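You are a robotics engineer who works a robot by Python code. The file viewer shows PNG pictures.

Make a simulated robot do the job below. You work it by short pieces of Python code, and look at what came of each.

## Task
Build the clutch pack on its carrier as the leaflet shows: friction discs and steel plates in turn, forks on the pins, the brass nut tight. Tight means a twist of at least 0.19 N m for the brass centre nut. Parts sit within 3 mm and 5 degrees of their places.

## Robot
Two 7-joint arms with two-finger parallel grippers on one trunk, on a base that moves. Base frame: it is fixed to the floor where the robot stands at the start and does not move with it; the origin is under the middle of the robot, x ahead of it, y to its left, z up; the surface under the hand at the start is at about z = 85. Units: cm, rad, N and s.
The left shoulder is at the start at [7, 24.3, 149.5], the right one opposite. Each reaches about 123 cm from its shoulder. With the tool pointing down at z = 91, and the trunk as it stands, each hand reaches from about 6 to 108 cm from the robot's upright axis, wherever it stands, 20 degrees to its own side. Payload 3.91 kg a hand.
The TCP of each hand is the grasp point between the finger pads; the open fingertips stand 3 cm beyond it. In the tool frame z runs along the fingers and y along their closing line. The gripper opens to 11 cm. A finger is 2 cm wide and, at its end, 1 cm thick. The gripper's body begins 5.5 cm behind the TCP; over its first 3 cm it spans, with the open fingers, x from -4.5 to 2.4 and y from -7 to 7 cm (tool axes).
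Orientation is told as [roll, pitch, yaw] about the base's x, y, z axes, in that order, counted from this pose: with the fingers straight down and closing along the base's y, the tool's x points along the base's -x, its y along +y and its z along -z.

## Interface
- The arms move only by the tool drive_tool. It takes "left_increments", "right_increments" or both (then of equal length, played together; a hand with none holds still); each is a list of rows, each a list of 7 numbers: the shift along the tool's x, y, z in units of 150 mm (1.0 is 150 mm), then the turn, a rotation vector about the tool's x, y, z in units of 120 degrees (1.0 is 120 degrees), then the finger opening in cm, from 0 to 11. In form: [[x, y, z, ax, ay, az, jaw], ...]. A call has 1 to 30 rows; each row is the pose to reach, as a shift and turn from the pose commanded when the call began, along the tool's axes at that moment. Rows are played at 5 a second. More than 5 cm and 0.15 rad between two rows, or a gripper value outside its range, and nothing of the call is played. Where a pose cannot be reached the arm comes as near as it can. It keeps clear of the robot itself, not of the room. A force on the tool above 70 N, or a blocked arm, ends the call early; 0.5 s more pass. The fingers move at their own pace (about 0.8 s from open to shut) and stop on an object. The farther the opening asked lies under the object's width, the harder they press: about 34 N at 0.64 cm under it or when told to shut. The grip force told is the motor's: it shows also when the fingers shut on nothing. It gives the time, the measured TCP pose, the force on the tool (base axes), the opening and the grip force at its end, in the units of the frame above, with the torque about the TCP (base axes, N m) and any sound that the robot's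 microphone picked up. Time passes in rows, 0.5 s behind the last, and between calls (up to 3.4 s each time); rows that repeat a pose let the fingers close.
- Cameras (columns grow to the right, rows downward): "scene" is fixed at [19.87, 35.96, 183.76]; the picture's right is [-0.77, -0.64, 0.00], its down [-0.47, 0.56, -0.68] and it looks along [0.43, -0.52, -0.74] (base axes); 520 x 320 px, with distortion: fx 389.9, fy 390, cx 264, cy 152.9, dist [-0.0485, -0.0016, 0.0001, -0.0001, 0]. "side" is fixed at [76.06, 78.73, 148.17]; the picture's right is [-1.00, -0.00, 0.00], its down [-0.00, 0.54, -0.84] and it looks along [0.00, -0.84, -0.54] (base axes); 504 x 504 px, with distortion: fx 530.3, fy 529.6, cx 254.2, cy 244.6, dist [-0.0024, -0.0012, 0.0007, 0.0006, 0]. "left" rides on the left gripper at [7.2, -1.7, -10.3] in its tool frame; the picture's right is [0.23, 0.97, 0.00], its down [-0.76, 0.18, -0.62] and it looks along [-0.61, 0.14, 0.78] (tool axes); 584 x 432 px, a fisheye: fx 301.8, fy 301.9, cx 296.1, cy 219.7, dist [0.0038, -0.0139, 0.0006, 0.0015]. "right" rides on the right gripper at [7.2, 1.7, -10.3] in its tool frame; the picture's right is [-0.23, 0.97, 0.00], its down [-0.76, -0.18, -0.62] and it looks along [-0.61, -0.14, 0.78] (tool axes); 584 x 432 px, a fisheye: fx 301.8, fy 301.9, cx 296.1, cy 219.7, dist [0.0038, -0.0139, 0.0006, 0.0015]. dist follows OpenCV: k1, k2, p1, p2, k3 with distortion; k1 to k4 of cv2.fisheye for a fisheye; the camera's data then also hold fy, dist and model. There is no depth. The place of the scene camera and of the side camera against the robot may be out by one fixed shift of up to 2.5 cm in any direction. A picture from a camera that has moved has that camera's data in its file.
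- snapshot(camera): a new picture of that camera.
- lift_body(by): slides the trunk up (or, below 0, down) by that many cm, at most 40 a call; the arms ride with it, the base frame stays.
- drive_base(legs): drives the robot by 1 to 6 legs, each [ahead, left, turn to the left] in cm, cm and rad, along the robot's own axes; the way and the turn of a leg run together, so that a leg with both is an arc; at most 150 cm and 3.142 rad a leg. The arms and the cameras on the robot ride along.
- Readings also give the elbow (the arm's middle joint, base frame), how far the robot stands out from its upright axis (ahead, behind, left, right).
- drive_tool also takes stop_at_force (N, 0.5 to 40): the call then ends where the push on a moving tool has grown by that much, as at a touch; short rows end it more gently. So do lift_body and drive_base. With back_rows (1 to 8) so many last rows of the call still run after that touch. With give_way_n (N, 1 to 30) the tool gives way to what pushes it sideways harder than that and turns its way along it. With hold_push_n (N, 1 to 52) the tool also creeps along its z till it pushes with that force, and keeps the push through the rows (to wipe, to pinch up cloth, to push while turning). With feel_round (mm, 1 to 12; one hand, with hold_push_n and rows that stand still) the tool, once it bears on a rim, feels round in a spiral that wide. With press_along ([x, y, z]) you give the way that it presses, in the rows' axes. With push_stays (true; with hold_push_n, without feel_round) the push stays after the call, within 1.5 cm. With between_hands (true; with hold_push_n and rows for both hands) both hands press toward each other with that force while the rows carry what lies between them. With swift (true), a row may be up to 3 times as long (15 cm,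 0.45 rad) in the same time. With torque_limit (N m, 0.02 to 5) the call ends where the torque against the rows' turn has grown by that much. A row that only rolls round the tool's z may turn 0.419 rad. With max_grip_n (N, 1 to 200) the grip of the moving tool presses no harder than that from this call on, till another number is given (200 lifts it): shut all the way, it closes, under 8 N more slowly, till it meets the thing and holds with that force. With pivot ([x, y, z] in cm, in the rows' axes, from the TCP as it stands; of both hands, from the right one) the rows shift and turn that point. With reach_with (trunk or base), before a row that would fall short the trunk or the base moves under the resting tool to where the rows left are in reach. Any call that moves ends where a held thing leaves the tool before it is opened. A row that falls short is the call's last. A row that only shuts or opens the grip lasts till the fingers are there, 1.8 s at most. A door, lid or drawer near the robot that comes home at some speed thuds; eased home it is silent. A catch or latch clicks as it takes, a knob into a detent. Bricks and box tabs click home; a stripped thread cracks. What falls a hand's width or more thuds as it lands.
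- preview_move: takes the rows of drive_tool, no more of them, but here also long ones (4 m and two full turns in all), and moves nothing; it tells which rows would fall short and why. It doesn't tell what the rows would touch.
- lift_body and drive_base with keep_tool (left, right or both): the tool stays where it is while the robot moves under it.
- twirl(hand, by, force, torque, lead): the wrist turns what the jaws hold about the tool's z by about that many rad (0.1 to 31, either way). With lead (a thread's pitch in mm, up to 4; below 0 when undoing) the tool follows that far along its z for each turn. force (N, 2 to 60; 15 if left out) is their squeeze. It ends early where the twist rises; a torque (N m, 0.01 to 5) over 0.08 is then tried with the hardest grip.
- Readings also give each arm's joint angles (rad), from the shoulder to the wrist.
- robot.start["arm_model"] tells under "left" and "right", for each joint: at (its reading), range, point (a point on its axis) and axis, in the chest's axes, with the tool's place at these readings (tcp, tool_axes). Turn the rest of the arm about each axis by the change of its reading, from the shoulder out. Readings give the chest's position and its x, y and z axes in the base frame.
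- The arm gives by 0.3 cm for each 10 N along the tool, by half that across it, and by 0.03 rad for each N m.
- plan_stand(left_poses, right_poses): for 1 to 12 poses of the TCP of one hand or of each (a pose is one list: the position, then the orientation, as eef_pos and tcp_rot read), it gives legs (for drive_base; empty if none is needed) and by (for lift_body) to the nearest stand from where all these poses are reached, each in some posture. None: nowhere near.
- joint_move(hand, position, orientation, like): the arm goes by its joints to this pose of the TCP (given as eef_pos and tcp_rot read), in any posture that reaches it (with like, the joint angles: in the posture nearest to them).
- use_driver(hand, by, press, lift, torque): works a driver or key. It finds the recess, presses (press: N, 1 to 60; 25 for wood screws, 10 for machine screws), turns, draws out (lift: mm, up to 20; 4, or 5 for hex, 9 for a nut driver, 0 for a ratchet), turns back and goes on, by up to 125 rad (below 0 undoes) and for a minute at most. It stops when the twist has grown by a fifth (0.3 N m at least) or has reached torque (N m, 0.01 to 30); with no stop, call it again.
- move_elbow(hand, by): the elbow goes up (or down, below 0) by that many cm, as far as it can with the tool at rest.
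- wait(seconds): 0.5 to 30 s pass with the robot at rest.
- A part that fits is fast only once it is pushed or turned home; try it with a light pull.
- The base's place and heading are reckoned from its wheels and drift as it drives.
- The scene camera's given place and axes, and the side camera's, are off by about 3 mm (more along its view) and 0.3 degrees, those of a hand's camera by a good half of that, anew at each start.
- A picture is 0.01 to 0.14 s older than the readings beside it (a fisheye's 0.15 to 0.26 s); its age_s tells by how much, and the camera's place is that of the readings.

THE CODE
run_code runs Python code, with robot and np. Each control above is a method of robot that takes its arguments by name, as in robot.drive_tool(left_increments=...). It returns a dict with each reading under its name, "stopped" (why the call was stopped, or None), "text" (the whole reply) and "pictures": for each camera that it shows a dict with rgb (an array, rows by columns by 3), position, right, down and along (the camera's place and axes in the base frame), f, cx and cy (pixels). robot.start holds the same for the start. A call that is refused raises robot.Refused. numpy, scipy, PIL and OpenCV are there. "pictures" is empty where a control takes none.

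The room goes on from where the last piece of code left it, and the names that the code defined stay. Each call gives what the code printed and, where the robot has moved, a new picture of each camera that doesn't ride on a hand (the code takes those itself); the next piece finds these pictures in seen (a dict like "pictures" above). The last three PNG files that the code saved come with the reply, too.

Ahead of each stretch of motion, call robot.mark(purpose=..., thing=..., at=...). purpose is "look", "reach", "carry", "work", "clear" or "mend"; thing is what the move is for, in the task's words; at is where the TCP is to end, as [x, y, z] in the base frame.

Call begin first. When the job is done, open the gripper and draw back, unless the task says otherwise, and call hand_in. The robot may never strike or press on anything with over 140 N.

Request:
begin()

```text
The code runs in /workdir/runs/start0.
time: 0.0
left_eef_pos: [78.08, 1.21, 120.52]
left_tcp_rot: [0.002, -0.001, -0.001]
left_contact_force: [0.5, -0.1, -0.1]
left_wrist_torque: [-0.01, 0.0, -0.02]
left_width: 11.0
left_grip_force: 0.1
left_joint angles: [1.138, 0.447, -1.173, 1.707, 1.197, -1.803, 1.134]
left_elbow: [53.31, 44.34, 129.88]
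right_eef_pos: [63.06, -62.42, 118.36]
right_tcp_rot: [-0.001, 0.002, 0.002]
right_contact_force: [1.0, -0.6, 0.6]
right_wrist_torque: [0.02, 0.01, 0.03]
right_width: 10.99
right_grip_force: 0.1
right_joint angles: [0.185, 1.236, -0.143, 1.876, 1.265, -1.71, 0.335]
right_elbow: [13.93, -74.78, 132.25]
trunk travel left (down, up): [-94.0, 0.0]
robot x, y, heading: [0.09, -0.09, -0.003]
stands out: [84.0, 27.0, 53.2, 84.7]
chest position: [1.18, -0.61, 149.28]
chest axes: [[1.0, 0.0, -0.0085], [0.0, 1.0, 0.0036], [0.0085, -0.0036, 1.0]]
at 0 s; pictures: scene, side
```

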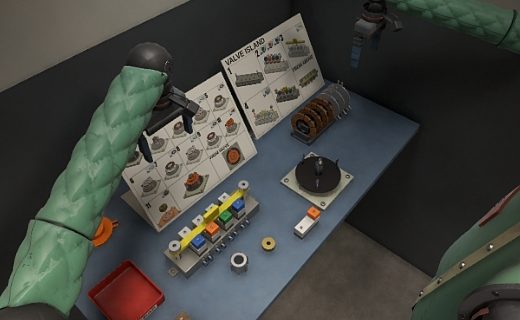

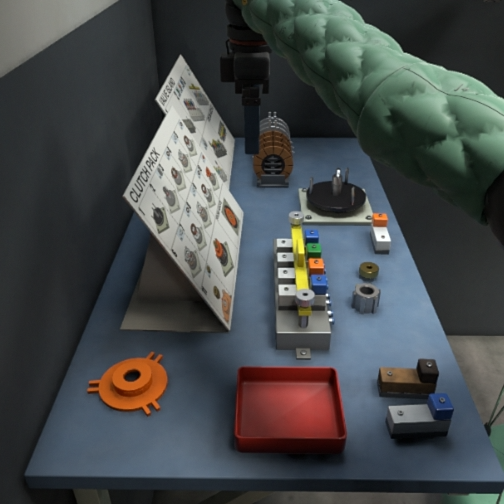

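```python
from PIL import Image
import cv2, json
print(robot.start.keys())
print(robot.start['arm_model'])
P={}
for c in ['scene','side','left','right']:
    r=robot.snapshot(camera=c)
    p=r['pictures'][c]; P[c]=p
    print(c,{k:(v if k!='rgb' else v.shape) for k,v in p.items()})
def save(p,name,s=2,box=None):
    im=Image.fromarray(p['rgb'] if isinstance(p,dict) else p)
    if box: im=im.crop(box)
    im=im.resize((int(im.width*s),int(im.height*s)),Image.LANCZOS); im.save(name)
save(P['left'],'l.png');save(P['right'],'r.png');save(P['scene'],'s.png',3)
```

```text
dict_keys(['stopped', 'text', 'time', 'left_eef_pos', 'left_tcp_rot', 'left_contact_force', 'left_wrist_torque', 'left_width', 'left_grip_force', 'left_joint angles', 'left_elbow', 'right_eef_pos', 'right_tcp_rot', 'right_contact_force', 'right_wrist_torque', 'right_width', 'right_grip_force', 'right_joint angles', 'right_elbow', 'trunk travel left (down, up)', 'robot x, y, heading', 'stands out', 'chest position', 'chest axes', 'pictures', 'arm_model'])
{'left': {'at': [1.13848, 0.44733, -1.17199, 1.70641, 1.19712, -1.80258, 1.13499], 'range': [[-1.15192, 2.96706], [-0.40143, 2.56563], [-2.56563, 2.56563], [0.03491, 2.51327], [-2.86234, 2.86234], [-2.00713, 2.00713], [-3.00197, 3.00197]], 'point': [[5.72, 16.13, 0.07], [5.72, 24.79, 0.04], [19.06, 31.79, -6.0], [52.11, 45.03, -19.38], [61.9, 32.13, -16.8], [75.72, 2.22, -8.6], [75.81, 2.19, -14.1]], 'axis': [[0.0, -1.0, 0.0036], [0.4113, 0.0033, 0.9115], [-0.8218, -0.4312, 0.3723], [-0.2259, -0.3533, -0.9078], [-0.4071, 0.8809, -0.2415], [-0.9064, -0.4222, -0.0122], [-0.0163, 0.006, 0.9998]], 'slides': [False, False, False, False, False, False, False], 'tcp': [76.03, 2.11, -27.6], 'tool_axes': [[-0.9999, -0.0001, -0.0163], [-0.0001, 1.0, -0.006], [0.0163,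 -0.006, -0.9998]]}, 'right': {'at': [0.18518, 1.23587, -0.14347, 1.87571, 1.26484, -1.71025, 0.33598], 'range': [[-1.15192, 2.96706], [-0.40143, 2.56563], [-2.56563, 2.56563], [0.03491, 2.51327], [-2.86234, 2.86234], [-2.00713, 2.00713], [-3.00197, 3.00197]], 'point': [[5.72, -15.05, 0.18], [5.72, -23.71, 0.21], [6.75, -39.05, -4.97], [12.84, -74.67, -16.84], [29.07, -72.71, -15.49], [60.72, -61.55, -10.37], [60.8, -61.58, -15.87]], 'axis': [[0.0, -1.0, 0.0036], [-0.9813, -0.0007, -0.1925], [0.0632, -0.9456, -0.3192], [-0.0395, -0.322, 0.9459], [0.9322, 0.3289, 0.1509], [0.3311, -0.9435, 0.0111], [0.0151, -0.0064, -0.9999]], 'slides': [False, False, False, False, False, False, False], 'tcp': [61.0, -61.67, -29.37], 'tool_axes': [[-0.9999, -0.0017, -0.0151], [-0.0016, 1.0, -0.0065], [0.0151, -0.0064, -0.9999]]}}
scene {'position': array([ 19.87,  35.96, 183.76]), 'right': array([-0.767 , -0.6416,  0.    ]), 'down': array([-0.4723,  0.5646, -0.6768]), 'along': array([ 0.4343, -0.5191, -0.7361]), 'f': 389.9, 'cx': 264.0, 'cy': 152.9, 'fy': 390.0, 'dist': array([-0.0485, -0.0016,  0.0001, -0.0001,  0.    ]), 'model': 'radial', 'age_s': 0.06, 'rgb': (320, 520, 3)}
side {'position': array([ 76.06,  78.73, 148.17]), 'right': array([-1.    , -0.0022,  0.    ]), 'down': array([-0.0012,  0.5398, -0.8418]), 'along': array([ 0.0019, -0.8418, -0.5398]), 'f': 530.3, 'cx': 254.2, 'cy': 244.6, 'fy': 529.6, 'dist': array([-0.0024, -0.0012,  0.0007,  0.0006,  0.    ]), 'model': 'radial', 'age_s': 0.08, 'rgb': (504, 504, 3)}
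left {'position': array([ 70.9 ,  -0.5 , 130.96]), 'right': array([-2.273e-01,  9.738e-01,  6.000e-04]), 'down': array([0.7616, 0.1774, 0.6233]), 'along': array([ 0.6069,  0.1422, -0.782 ]), 'f': 301.8, 'cx': 296.1, 'cy': 219.7, 'fy': 301.9, 'dist': array([ 0.0038, -0.0139,  0.0006,  0.0015]), 'model': 'fisheye', 'age_s': 0.22, 'rgb': (432, 584, 3)}
right {'position': array([ 55.81, -60.78, 128.83]), 'right': array([ 2.265e-01,  9.740e-01, -3.000e-04]), 'down': array([ 0.7637, -0.1774,  0.6208]), 'along': array([ 0.6046, -0.1408, -0.784 ]), 'f': 301.8, 'cx': 296.1, 'cy': 219.7, 'fy': 301.9, 'dist': array([ 0.0038, -0.0139,  0.0006,  0.0015]), 'model': 'fisheye', 'age_s': 0.204, 'rgb': (432, 584, 3)}
at 0 s; pictures: l.png, r.png, s.png
```

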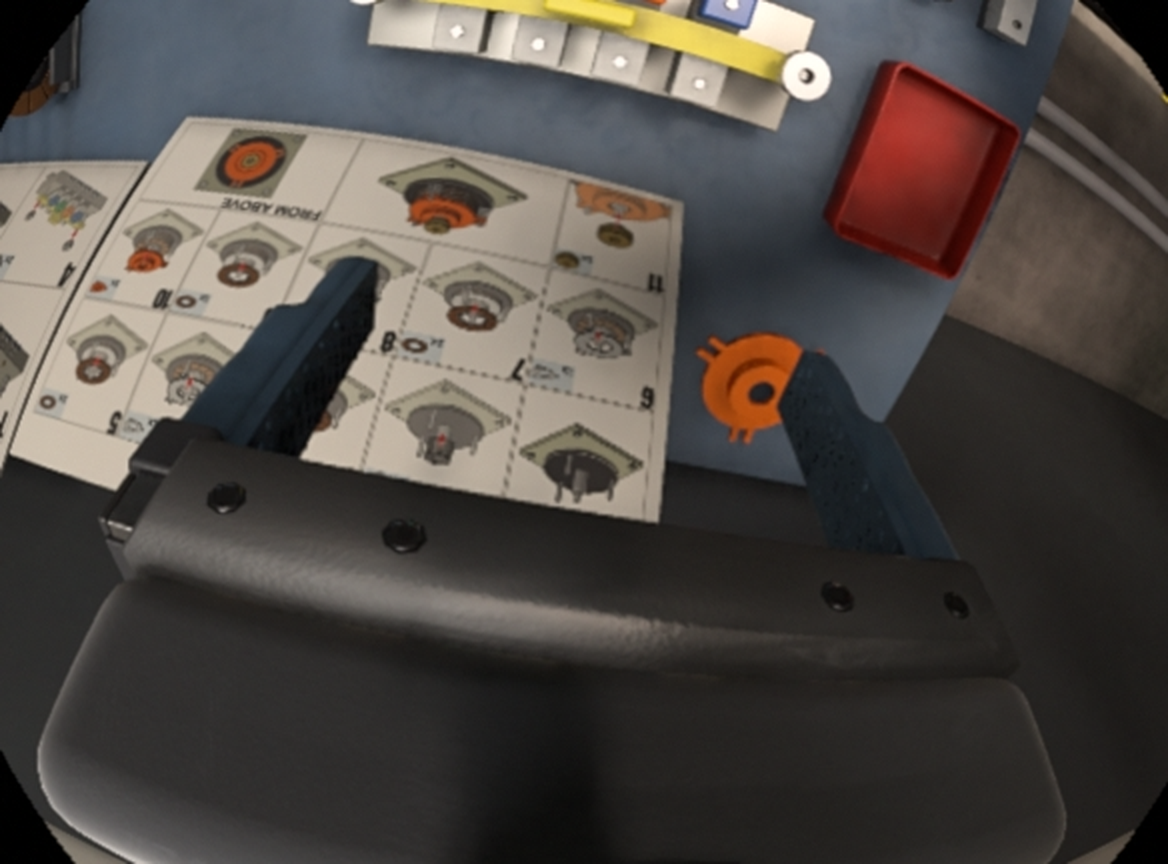

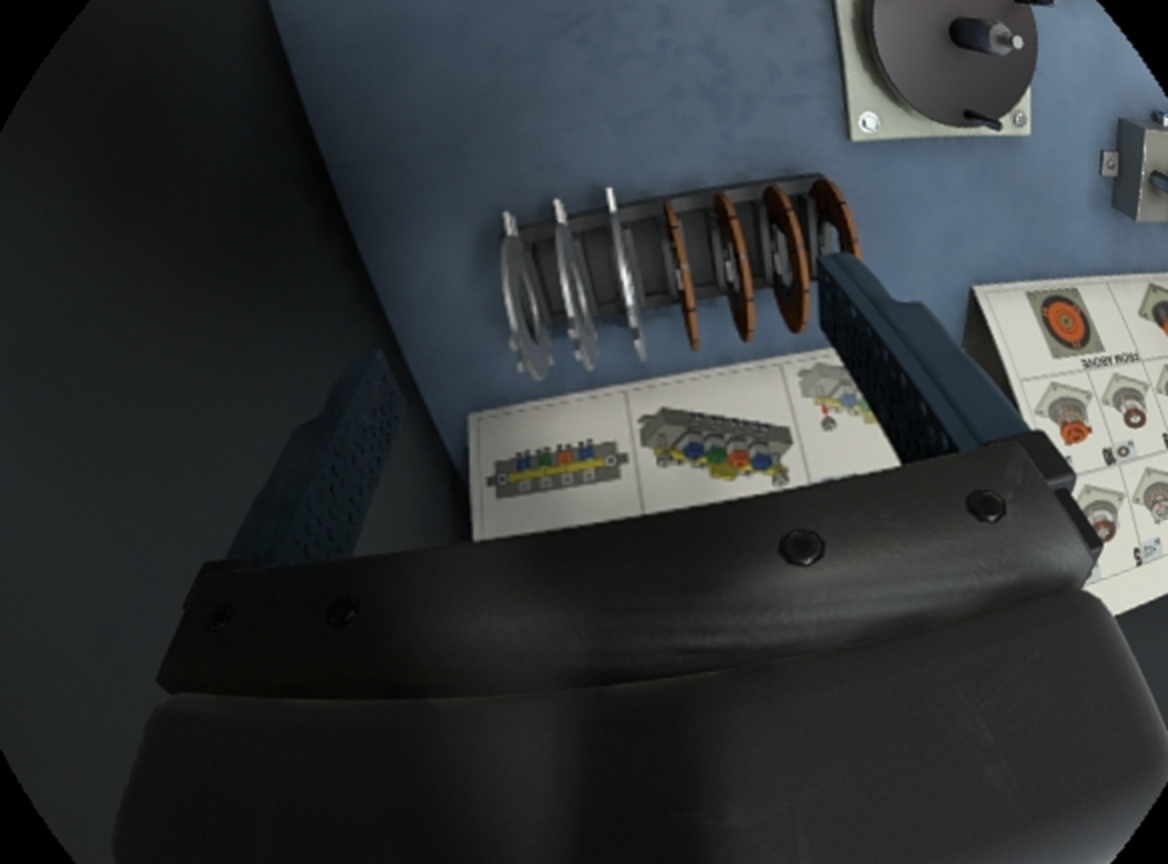

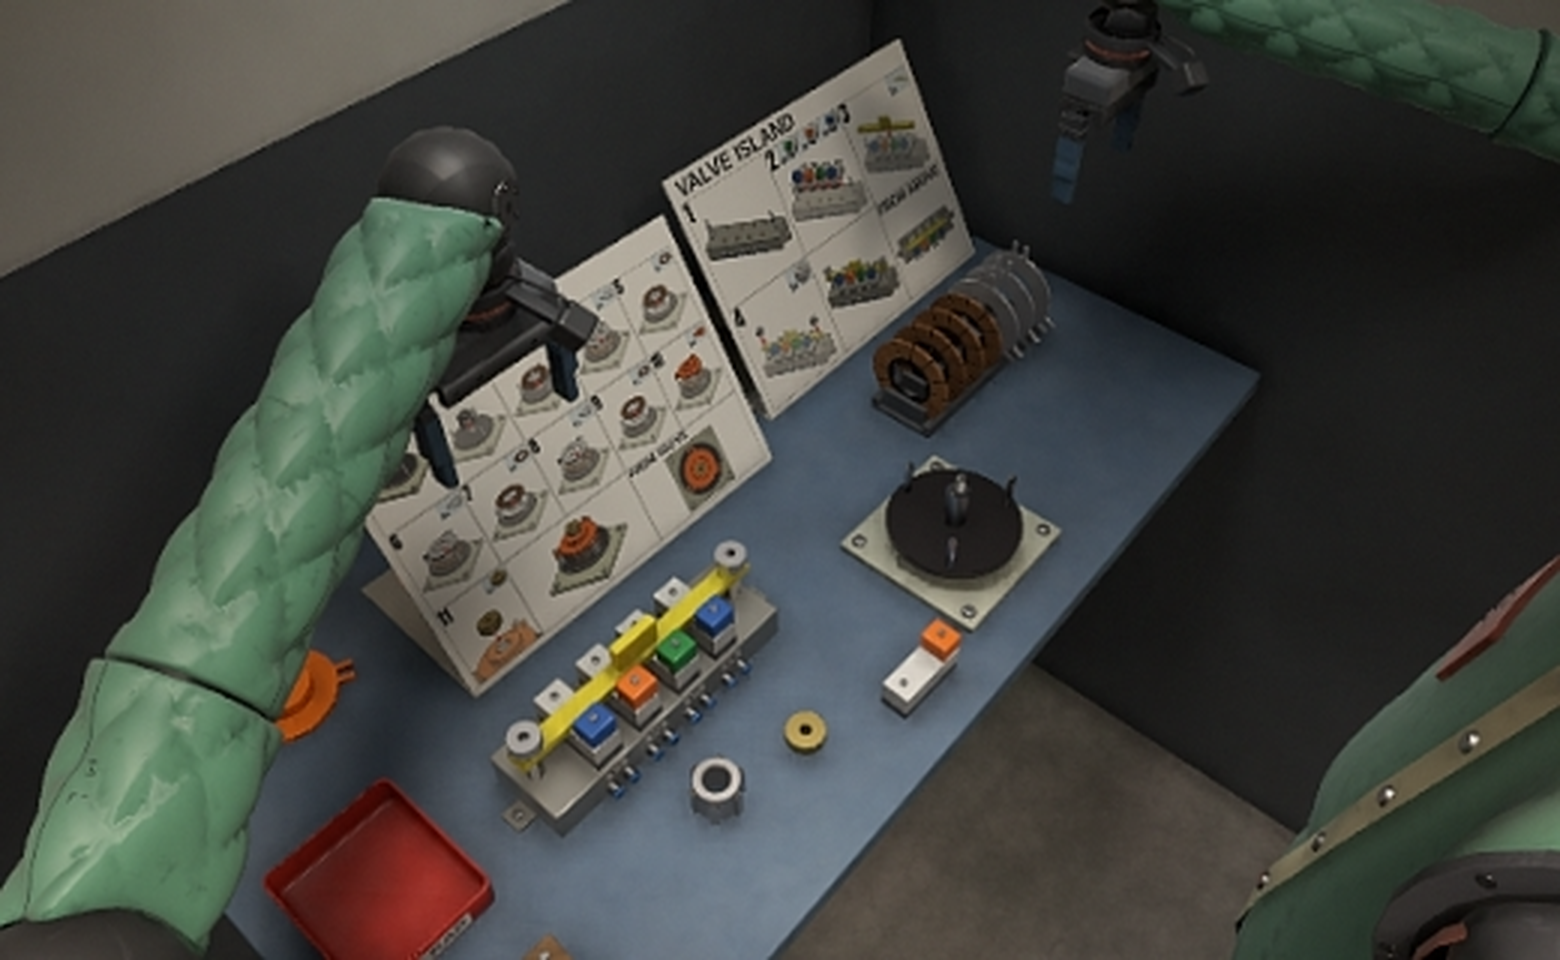

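```python
from scipy.spatial.transform import Rotation as Rot
def snap(c,n=1):
    acc=None
    for i in range(n):
        p=robot.snapshot(camera=c)['pictures'][c]
        acc=p['rgb'].astype(float) if acc is None else acc+p['rgb']
    p=dict(p); p['rgb']=np.clip(acc/n+.5,0,255).astype(np.uint8); return p
def Kof(p): return np.array([[p['f'],0,p['cx']],[0,p['fy'],p['cy']],[0,0,1.]])
def Rof(p):
    M=np.array([p['right'],p['down'],p['along']],float)
    U,S,Vt=np.linalg.svd(M); return U@Vt
def proj(p,X):
    X=np.asarray(X,float); sh=X.shape[:-1]; X=X.reshape(-1,3)
    C=(X-np.array(p['position']))@Rof(p).T
    d=np.array(p['dist'],float)
    if p['model']=='fisheye':
        r=np.hypot(C[:,0],C[:,1]); th=np.arctan2(r,C[:,2])
        td=th*(1+d[0]*th**2+d[1]*th**4+d[2]*th**6+d[3]*th**8)
        s=td/np.maximum(r,1e-9); x=C[:,0]*s; y=C[:,1]*s
    else:
        a=C[:,0]/C[:,2]; b=C[:,1]/C[:,2]; r2=a*a+b*b
        k=1+d[0]*r2+d[1]*r2**2+d[4]*r2**3
        x=a*k+2*d[2]*a*b+d[3]*(r2+2*a*a); y=b*k+d[2]*(r2+2*b*b)+2*d[3]*a*b
    return np.stack([p['f']*x+p['cx'],p['fy']*y+p['cy']],-1).reshape(sh+(2,))
def ray(p,uv):
    uv=np.asarray(uv,float).reshape(-1,1,2)
    if p['model']=='fisheye':
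        d=np.array(p['dist'],float)
        x=(uv[:,0,0]-p['cx'])/p['f']; y=(uv[:,0,1]-p['cy'])/p['fy']; td=np.hypot(x,y); th=td.copy()
        for i in range(20):
            th=td/(1+d[0]*th**2+d[1]*th**4+d[2]*th**6+d[3]*th**8)
        s=np.sin(th)/np.maximum(td,1e-9); v=np.stack([x*s,y*s,np.cos(th)],-1)
    else:
        n=cv2.undistortPoints(uv,Kof(p),np.array(p['dist'],float)).reshape(-1,2)
        v=np.c_[n,np.ones(len(n))]; v/=np.linalg.norm(v,axis=1)[:,None]
    return (v@Rof(p))
def onz(p,uv,z):
    d=ray(p,uv); o=np.array(p['position']); return np.squeeze(o+d*((z-o[2])/d[:,2])[:,None])
def tri(obs):
    A=np.zeros((3,3)); b=np.zeros(3)
    for p,uv in obs:
        d=ray(p,uv)[0]; M=np.eye(3)-np.outer(d,d); A+=M; b+=M@np.array(p['position'])
    X=np.linalg.solve(A,b)
    return X,[np.round(proj(p,X)-uv,1) for p,uv in obs]
def plane_view(p,o,ex,ey,w,h,ppc):
    u=(np.arange(int(w*ppc))+.5)/ppc; v=(np.arange(int(h*ppc))+.5)/ppc
    X=np.array(o,float)+u[None,:,None]*np.array(ex,float)+v[:,None,None]*np.array(ey,float)
    m=proj(p,X).astype(np.float32)
    return cv2.remap(p['rgb'],m[...,0],m[...,1],cv2.INTER_CUBIC)
np.set_printoptions(precision=3,suppress=True,linewidth=150)
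P0={c:snap(c,6) for c in ['scene','side','left','right']}
im=Image.fromarray(P0['left']['rgb']).crop((0,40,440,280)).rotate(180); im.resize((im.width*4,im.height*4),Image.LANCZOS).save('a.png')
save(P0['side'],'b.png',5,(230,90,440,330))
save(P0['right'],'c.png',5,(230,0,560,210))
```

```text
at 0 s; pictures: a.png, b.png, c.png
```

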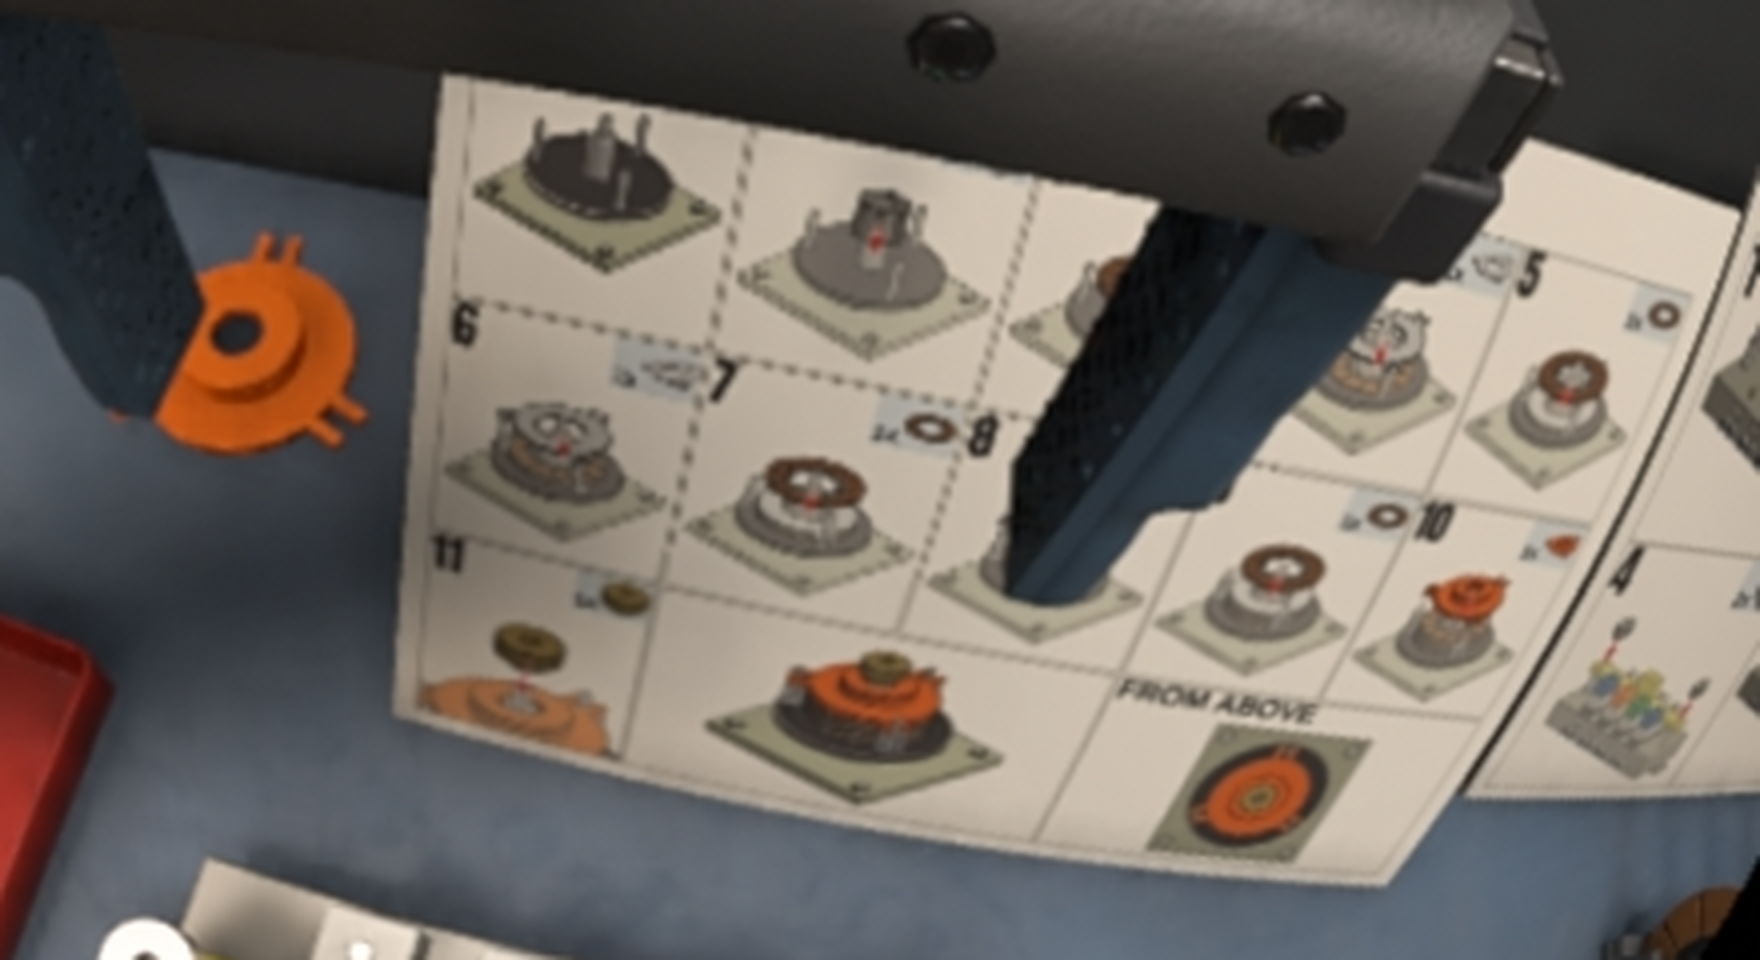

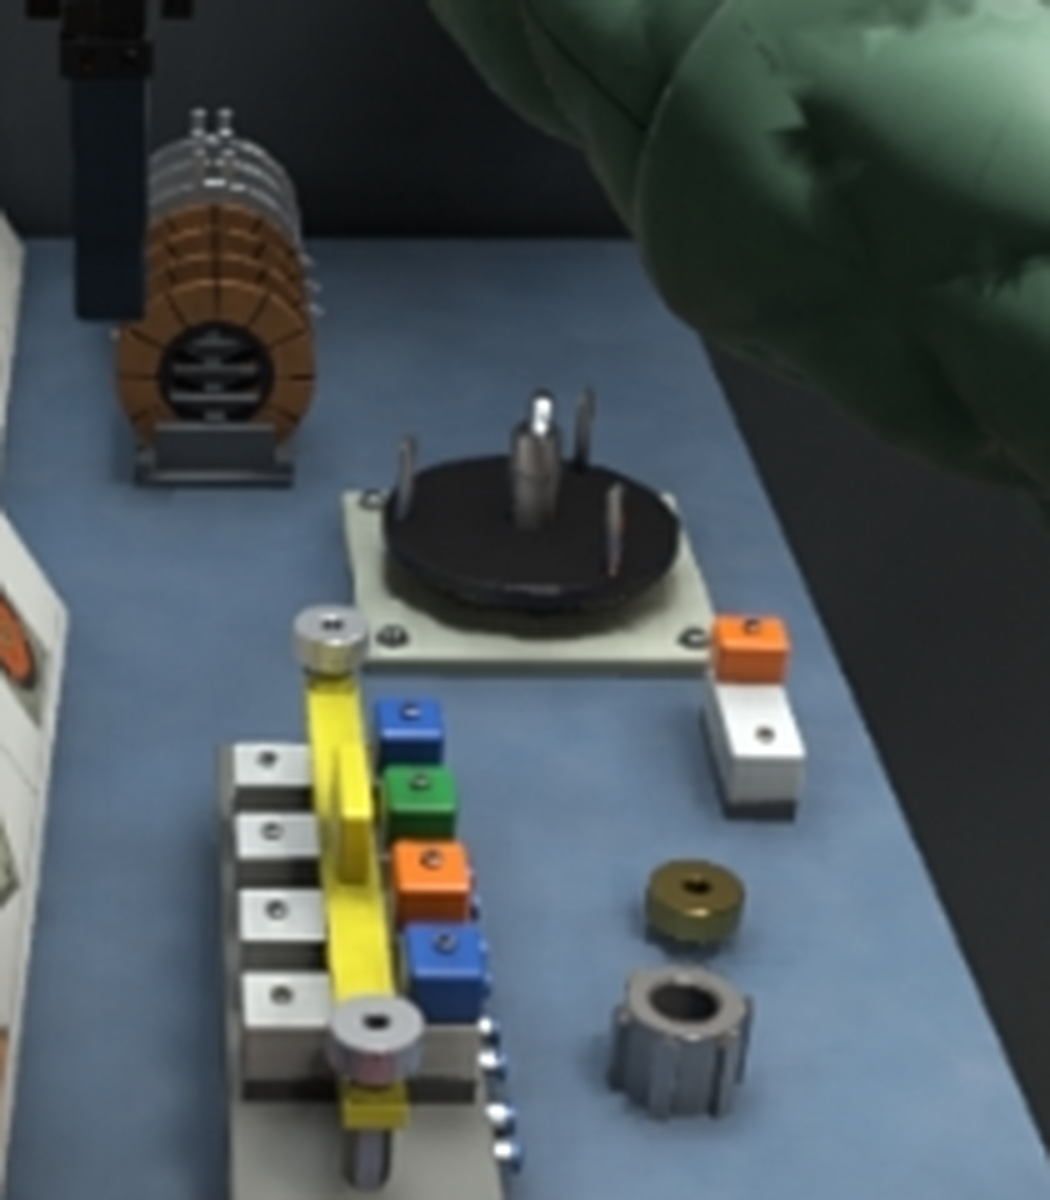

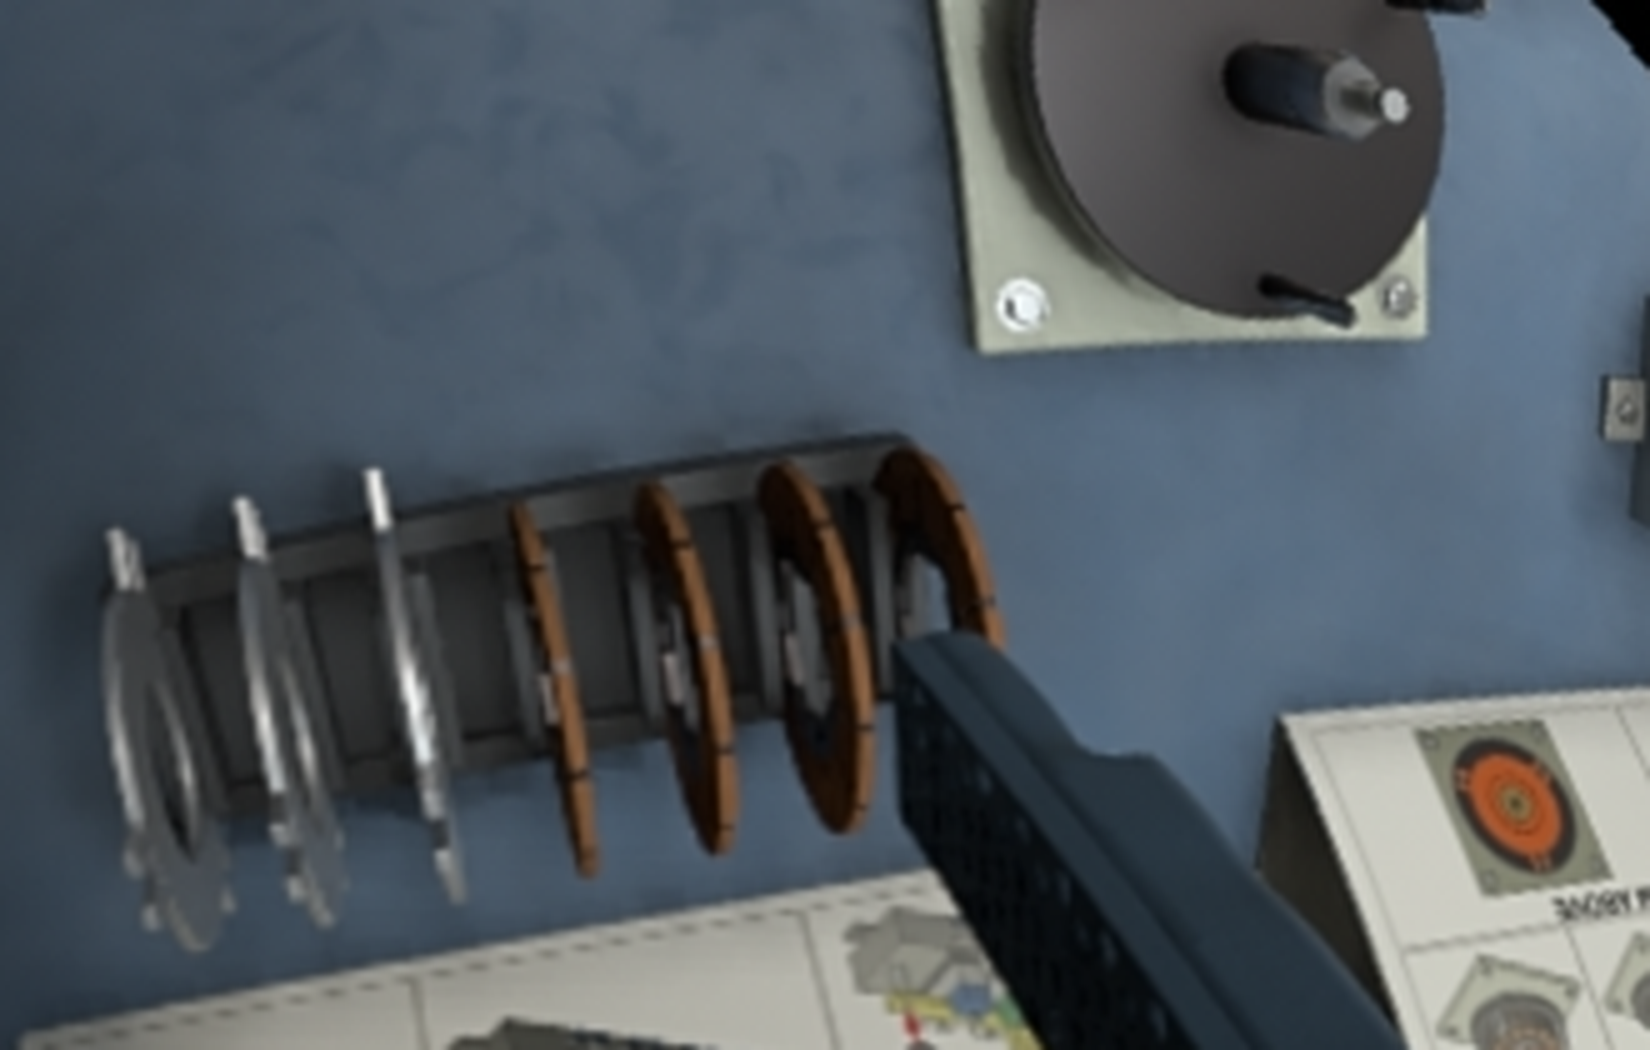

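```python
from PIL import ImageDraw
def zoom(p,box,s,name,pts=None,curves=None,gamma=1.0,grid=10):
    a=p['rgb']
    if gamma!=1: a=(255*(a/255.)**gamma).astype(np.uint8)
    im=Image.fromarray(a).crop(box); im=im.resize((int(im.width*s),int(im.height*s)),Image.BICUBIC)
    d=ImageDraw.Draw(im)
    f=lambda u,v:((u-box[0]+.5)*s,(v-box[1]+.5)*s)
    if grid:
        for u in range((box[0]//grid+1)*grid,box[2],grid):
            x,_=f(u,0); d.line([x,0,x,8],fill=(255,255,0)); d.text((x+2,8),str(u),fill=(255,255,0))
        for v in range((box[1]//grid+1)*grid,box[3],grid):
            _,y=f(0,v); d.line([0,y,8,y],fill=(255,255,0)); d.text((10,y-5),str(v),fill=(255,255,0))
    if pts is not None:
        for X in pts:
            x,y=f(*proj(p,X)); d.line([x-5,y,x+5,y],fill=(255,0,0)); d.line([x,y-5,x,y+5],fill=(255,0,0))
    if curves is not None:
        for C in curves:
            uv=proj(p,C); d.line([f(*q) for q in uv],fill=(0,255,0))
    if name: im.save(name)
    return im
zoom(P0['scene'],(270,140,365,220),12,'a.png',gamma=.7)
zoom(P0['side'],(290,155,385,235),12,'b.png',gamma=.7)
zoom(P0['right'],(410,0,584,120),8,'c.png',gamma=.7)
```

```text
at 0 s; pictures: a.png, b.png, c.png
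```

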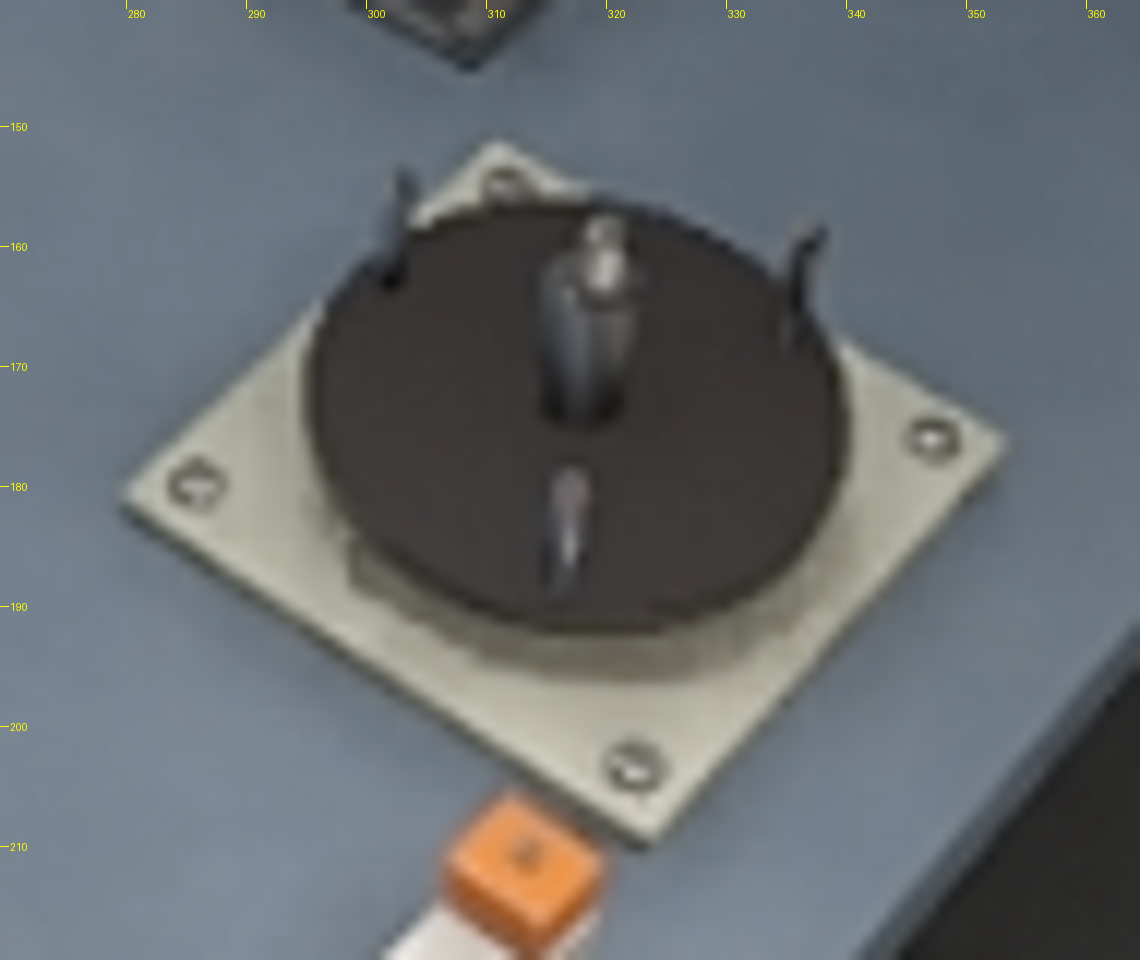

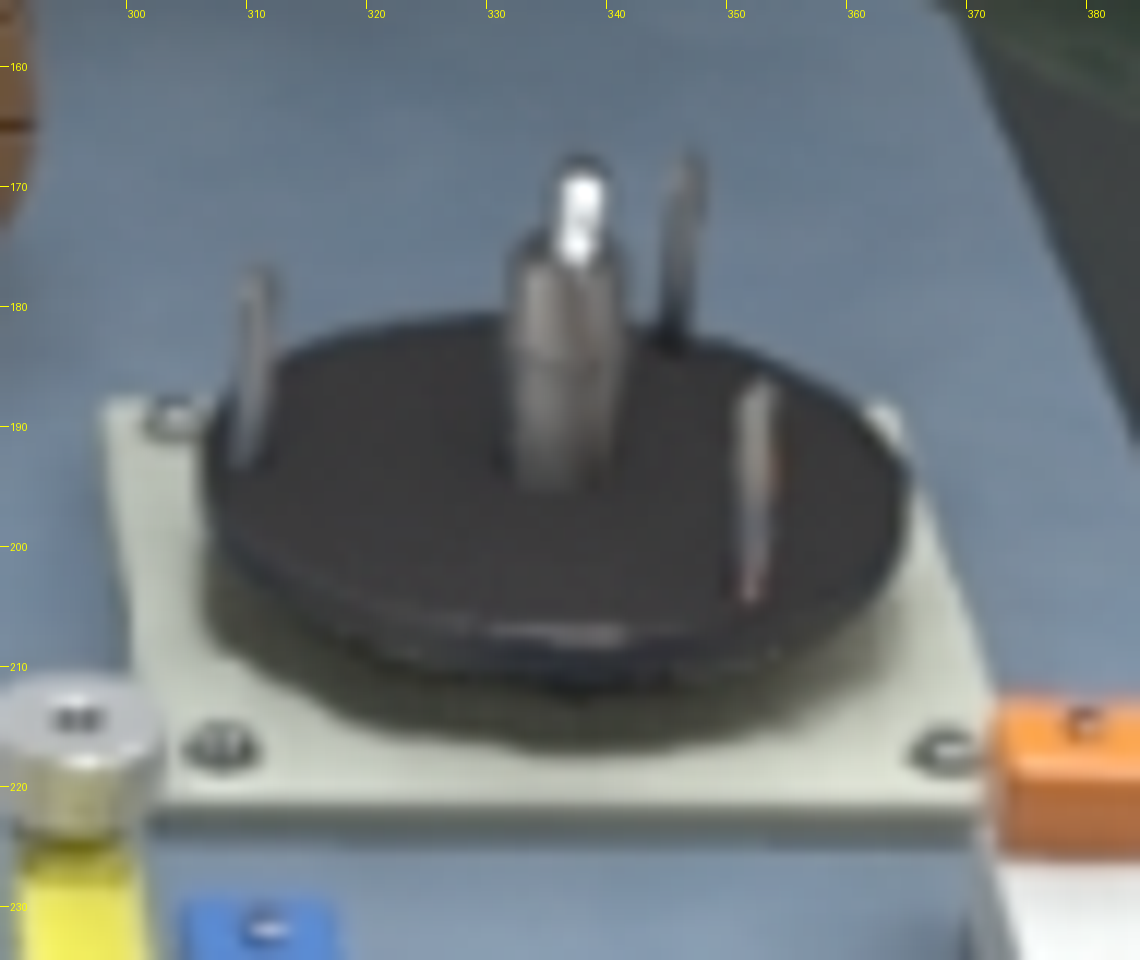

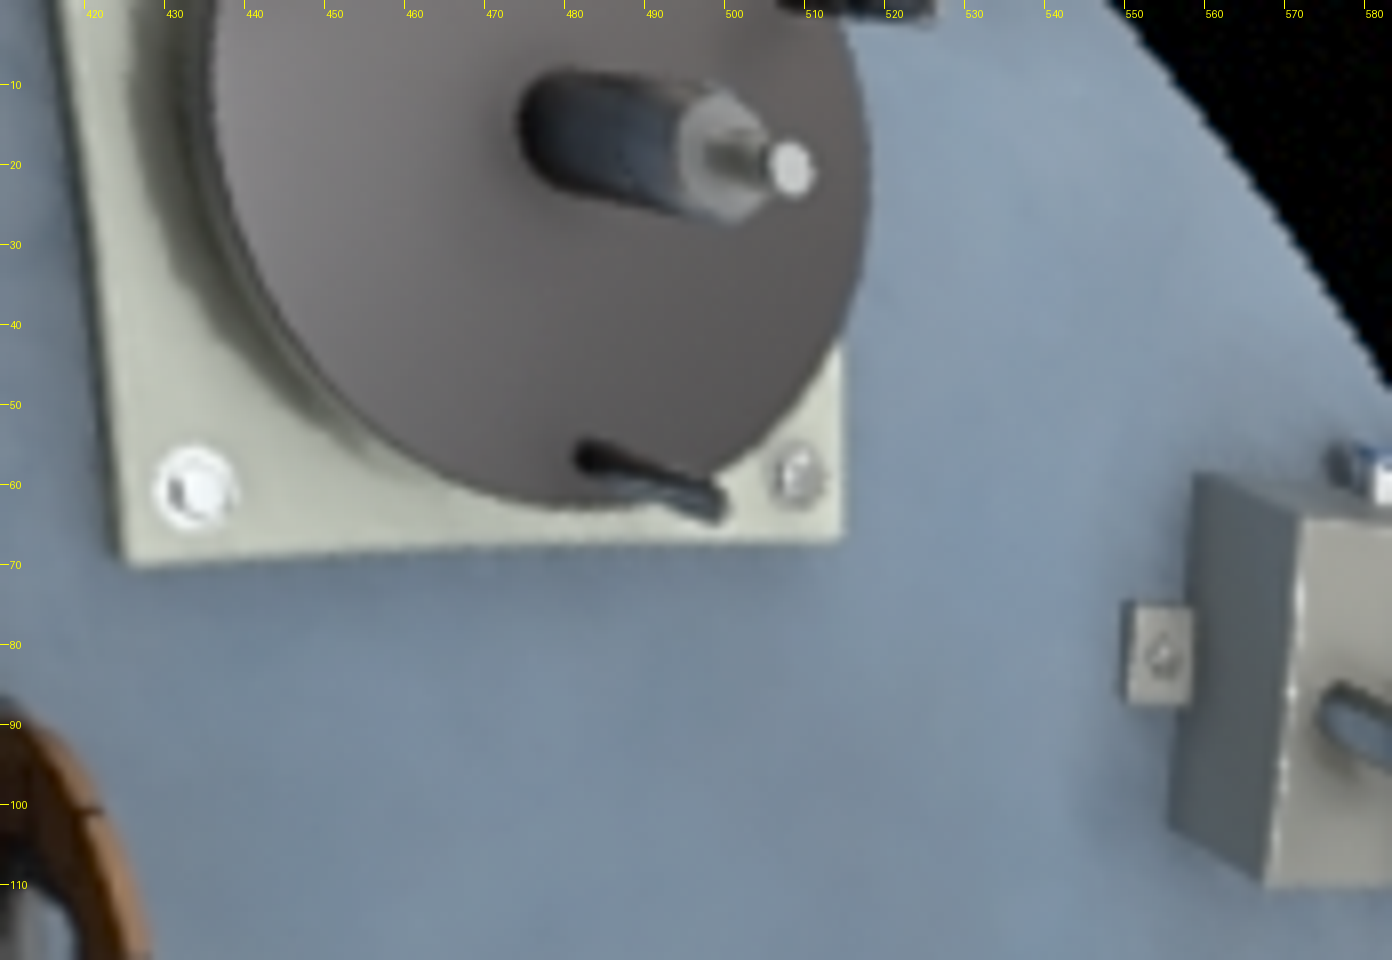

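```python
def zp(box,s): return lambda x,y:(box[0]+x/s-.5,box[1]+y/s-.5)
A=zp((270,140),12);B=zp((290,155),12);C=zp((410,0),8)
obs={'stud':dict(scene=A(604,228),side=B(582,170),right=C(791,169)),
'c_pp':dict(scene=A(120,495),right=C(843,542)),
'c_pm':dict(scene=A(497,140),side=B(101,399),right=C(124,567)),
'c_mm':dict(scene=A(1012,440),side=B(893,402)),
'b_pp':dict(scene=A(197,485),side=B(222,746),right=C(799,474)),
'b_pm':dict(scene=A(507,188),side=B(175,416),right=C(197,488)),
'b_mp':dict(scene=A(634,767),side=B(947,750)),
'pin0b':dict(scene=A(389,278),side=B(243,462),right=C(590,457)),
'pin0t':dict(scene=A(407,178),side=B(262,270),right=C(714,504)),
'pin1b':dict(scene=A(558,586),side=B(750,596)),
'pin1t':dict(scene=A(573,478),side=B(762,385)),
'pin2b':dict(scene=A(787,335),side=B(672,345)),
'pin2t':dict(scene=A(812,228),side=B(692,153)),
}
for k,o in obs.items():
    if 'side' in o:
        print(k,'ss',*tri([(P0[c],o[c]) for c in ['scene','side']]))
    if 'right' in o and 'side' in o:
        X,_=tri([(P0[c],o[c]) for c in ['scene','side']]); print('    right at same z',onz(P0['right'],o['right'],X[2]))
zoom(P0['scene'],(150,170,300,290),8,'a.png',gamma=.8)
zoom(P0['side'],(260,200,400,370),7,'b.png',gamma=.8)
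zoom(P0['left'],(160,0,540,240),4,'c.png',gamma=.8)
```

```text
stud ss [ 56.908 -34.419  96.648] [array([0. , 0.2]), array([-0.2, -0.2])]
    right at same z [ 57.698 -36.143  96.648]
c_pm ss [ 65.148 -42.805  87.42 ] [array([-0.1, -0.2]), array([0.2, 0.2])]
    right at same z [ 65.761 -44.492  87.42 ]
c_mm ss [ 48.339 -42.742  87.39 ] [array([-0.1, -0.3]), array([0.2, 0.2])]
b_pp ss [ 63.885 -27.38   87.733] [array([-0.1, -0.2]), array([0.2, 0.2])]
    right at same z [ 64.402 -29.432  87.733]
b_pm ss [ 63.711 -41.183  87.822] [array([-0.1, -0.3]), array([0.2, 0.3])]
    right at same z [ 64.317 -43.094  87.822]
b_mp ss [ 50.01  -27.284  87.713] [array([-0.1, -0.2]), array([0.2, 0.2])]
pin0b ss [ 63.059 -34.499  90.238] [array([0., 0.]), array([-0., -0.])]
    right at same z [ 63.567 -36.202  90.238]
pin0t ss [ 62.879 -34.508  94.384] [array([-0.1, -0.2]), array([0.2, 0.2])]
    right at same z [ 63.534 -36.348  94.384]
pin1b ss [ 53.792 -29.002  90.162] [array([-0. , -0.1]), array([0.1, 0.1])]
pin1t ss [ 53.919 -29.01   94.56 ] [array([-0.1, -0.5]), array([0.5, 0.5])]
pin2b ss [ 53.813 -39.53   90.354] [array([-0., -0.]), array([0., 0.])]
pin2t ss [ 53.774 -39.583  94.598] [array([-0. , -0.1]), array([0.1, 0.1])]
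at 0 s; pictures: a.png, b.png, c.png
```

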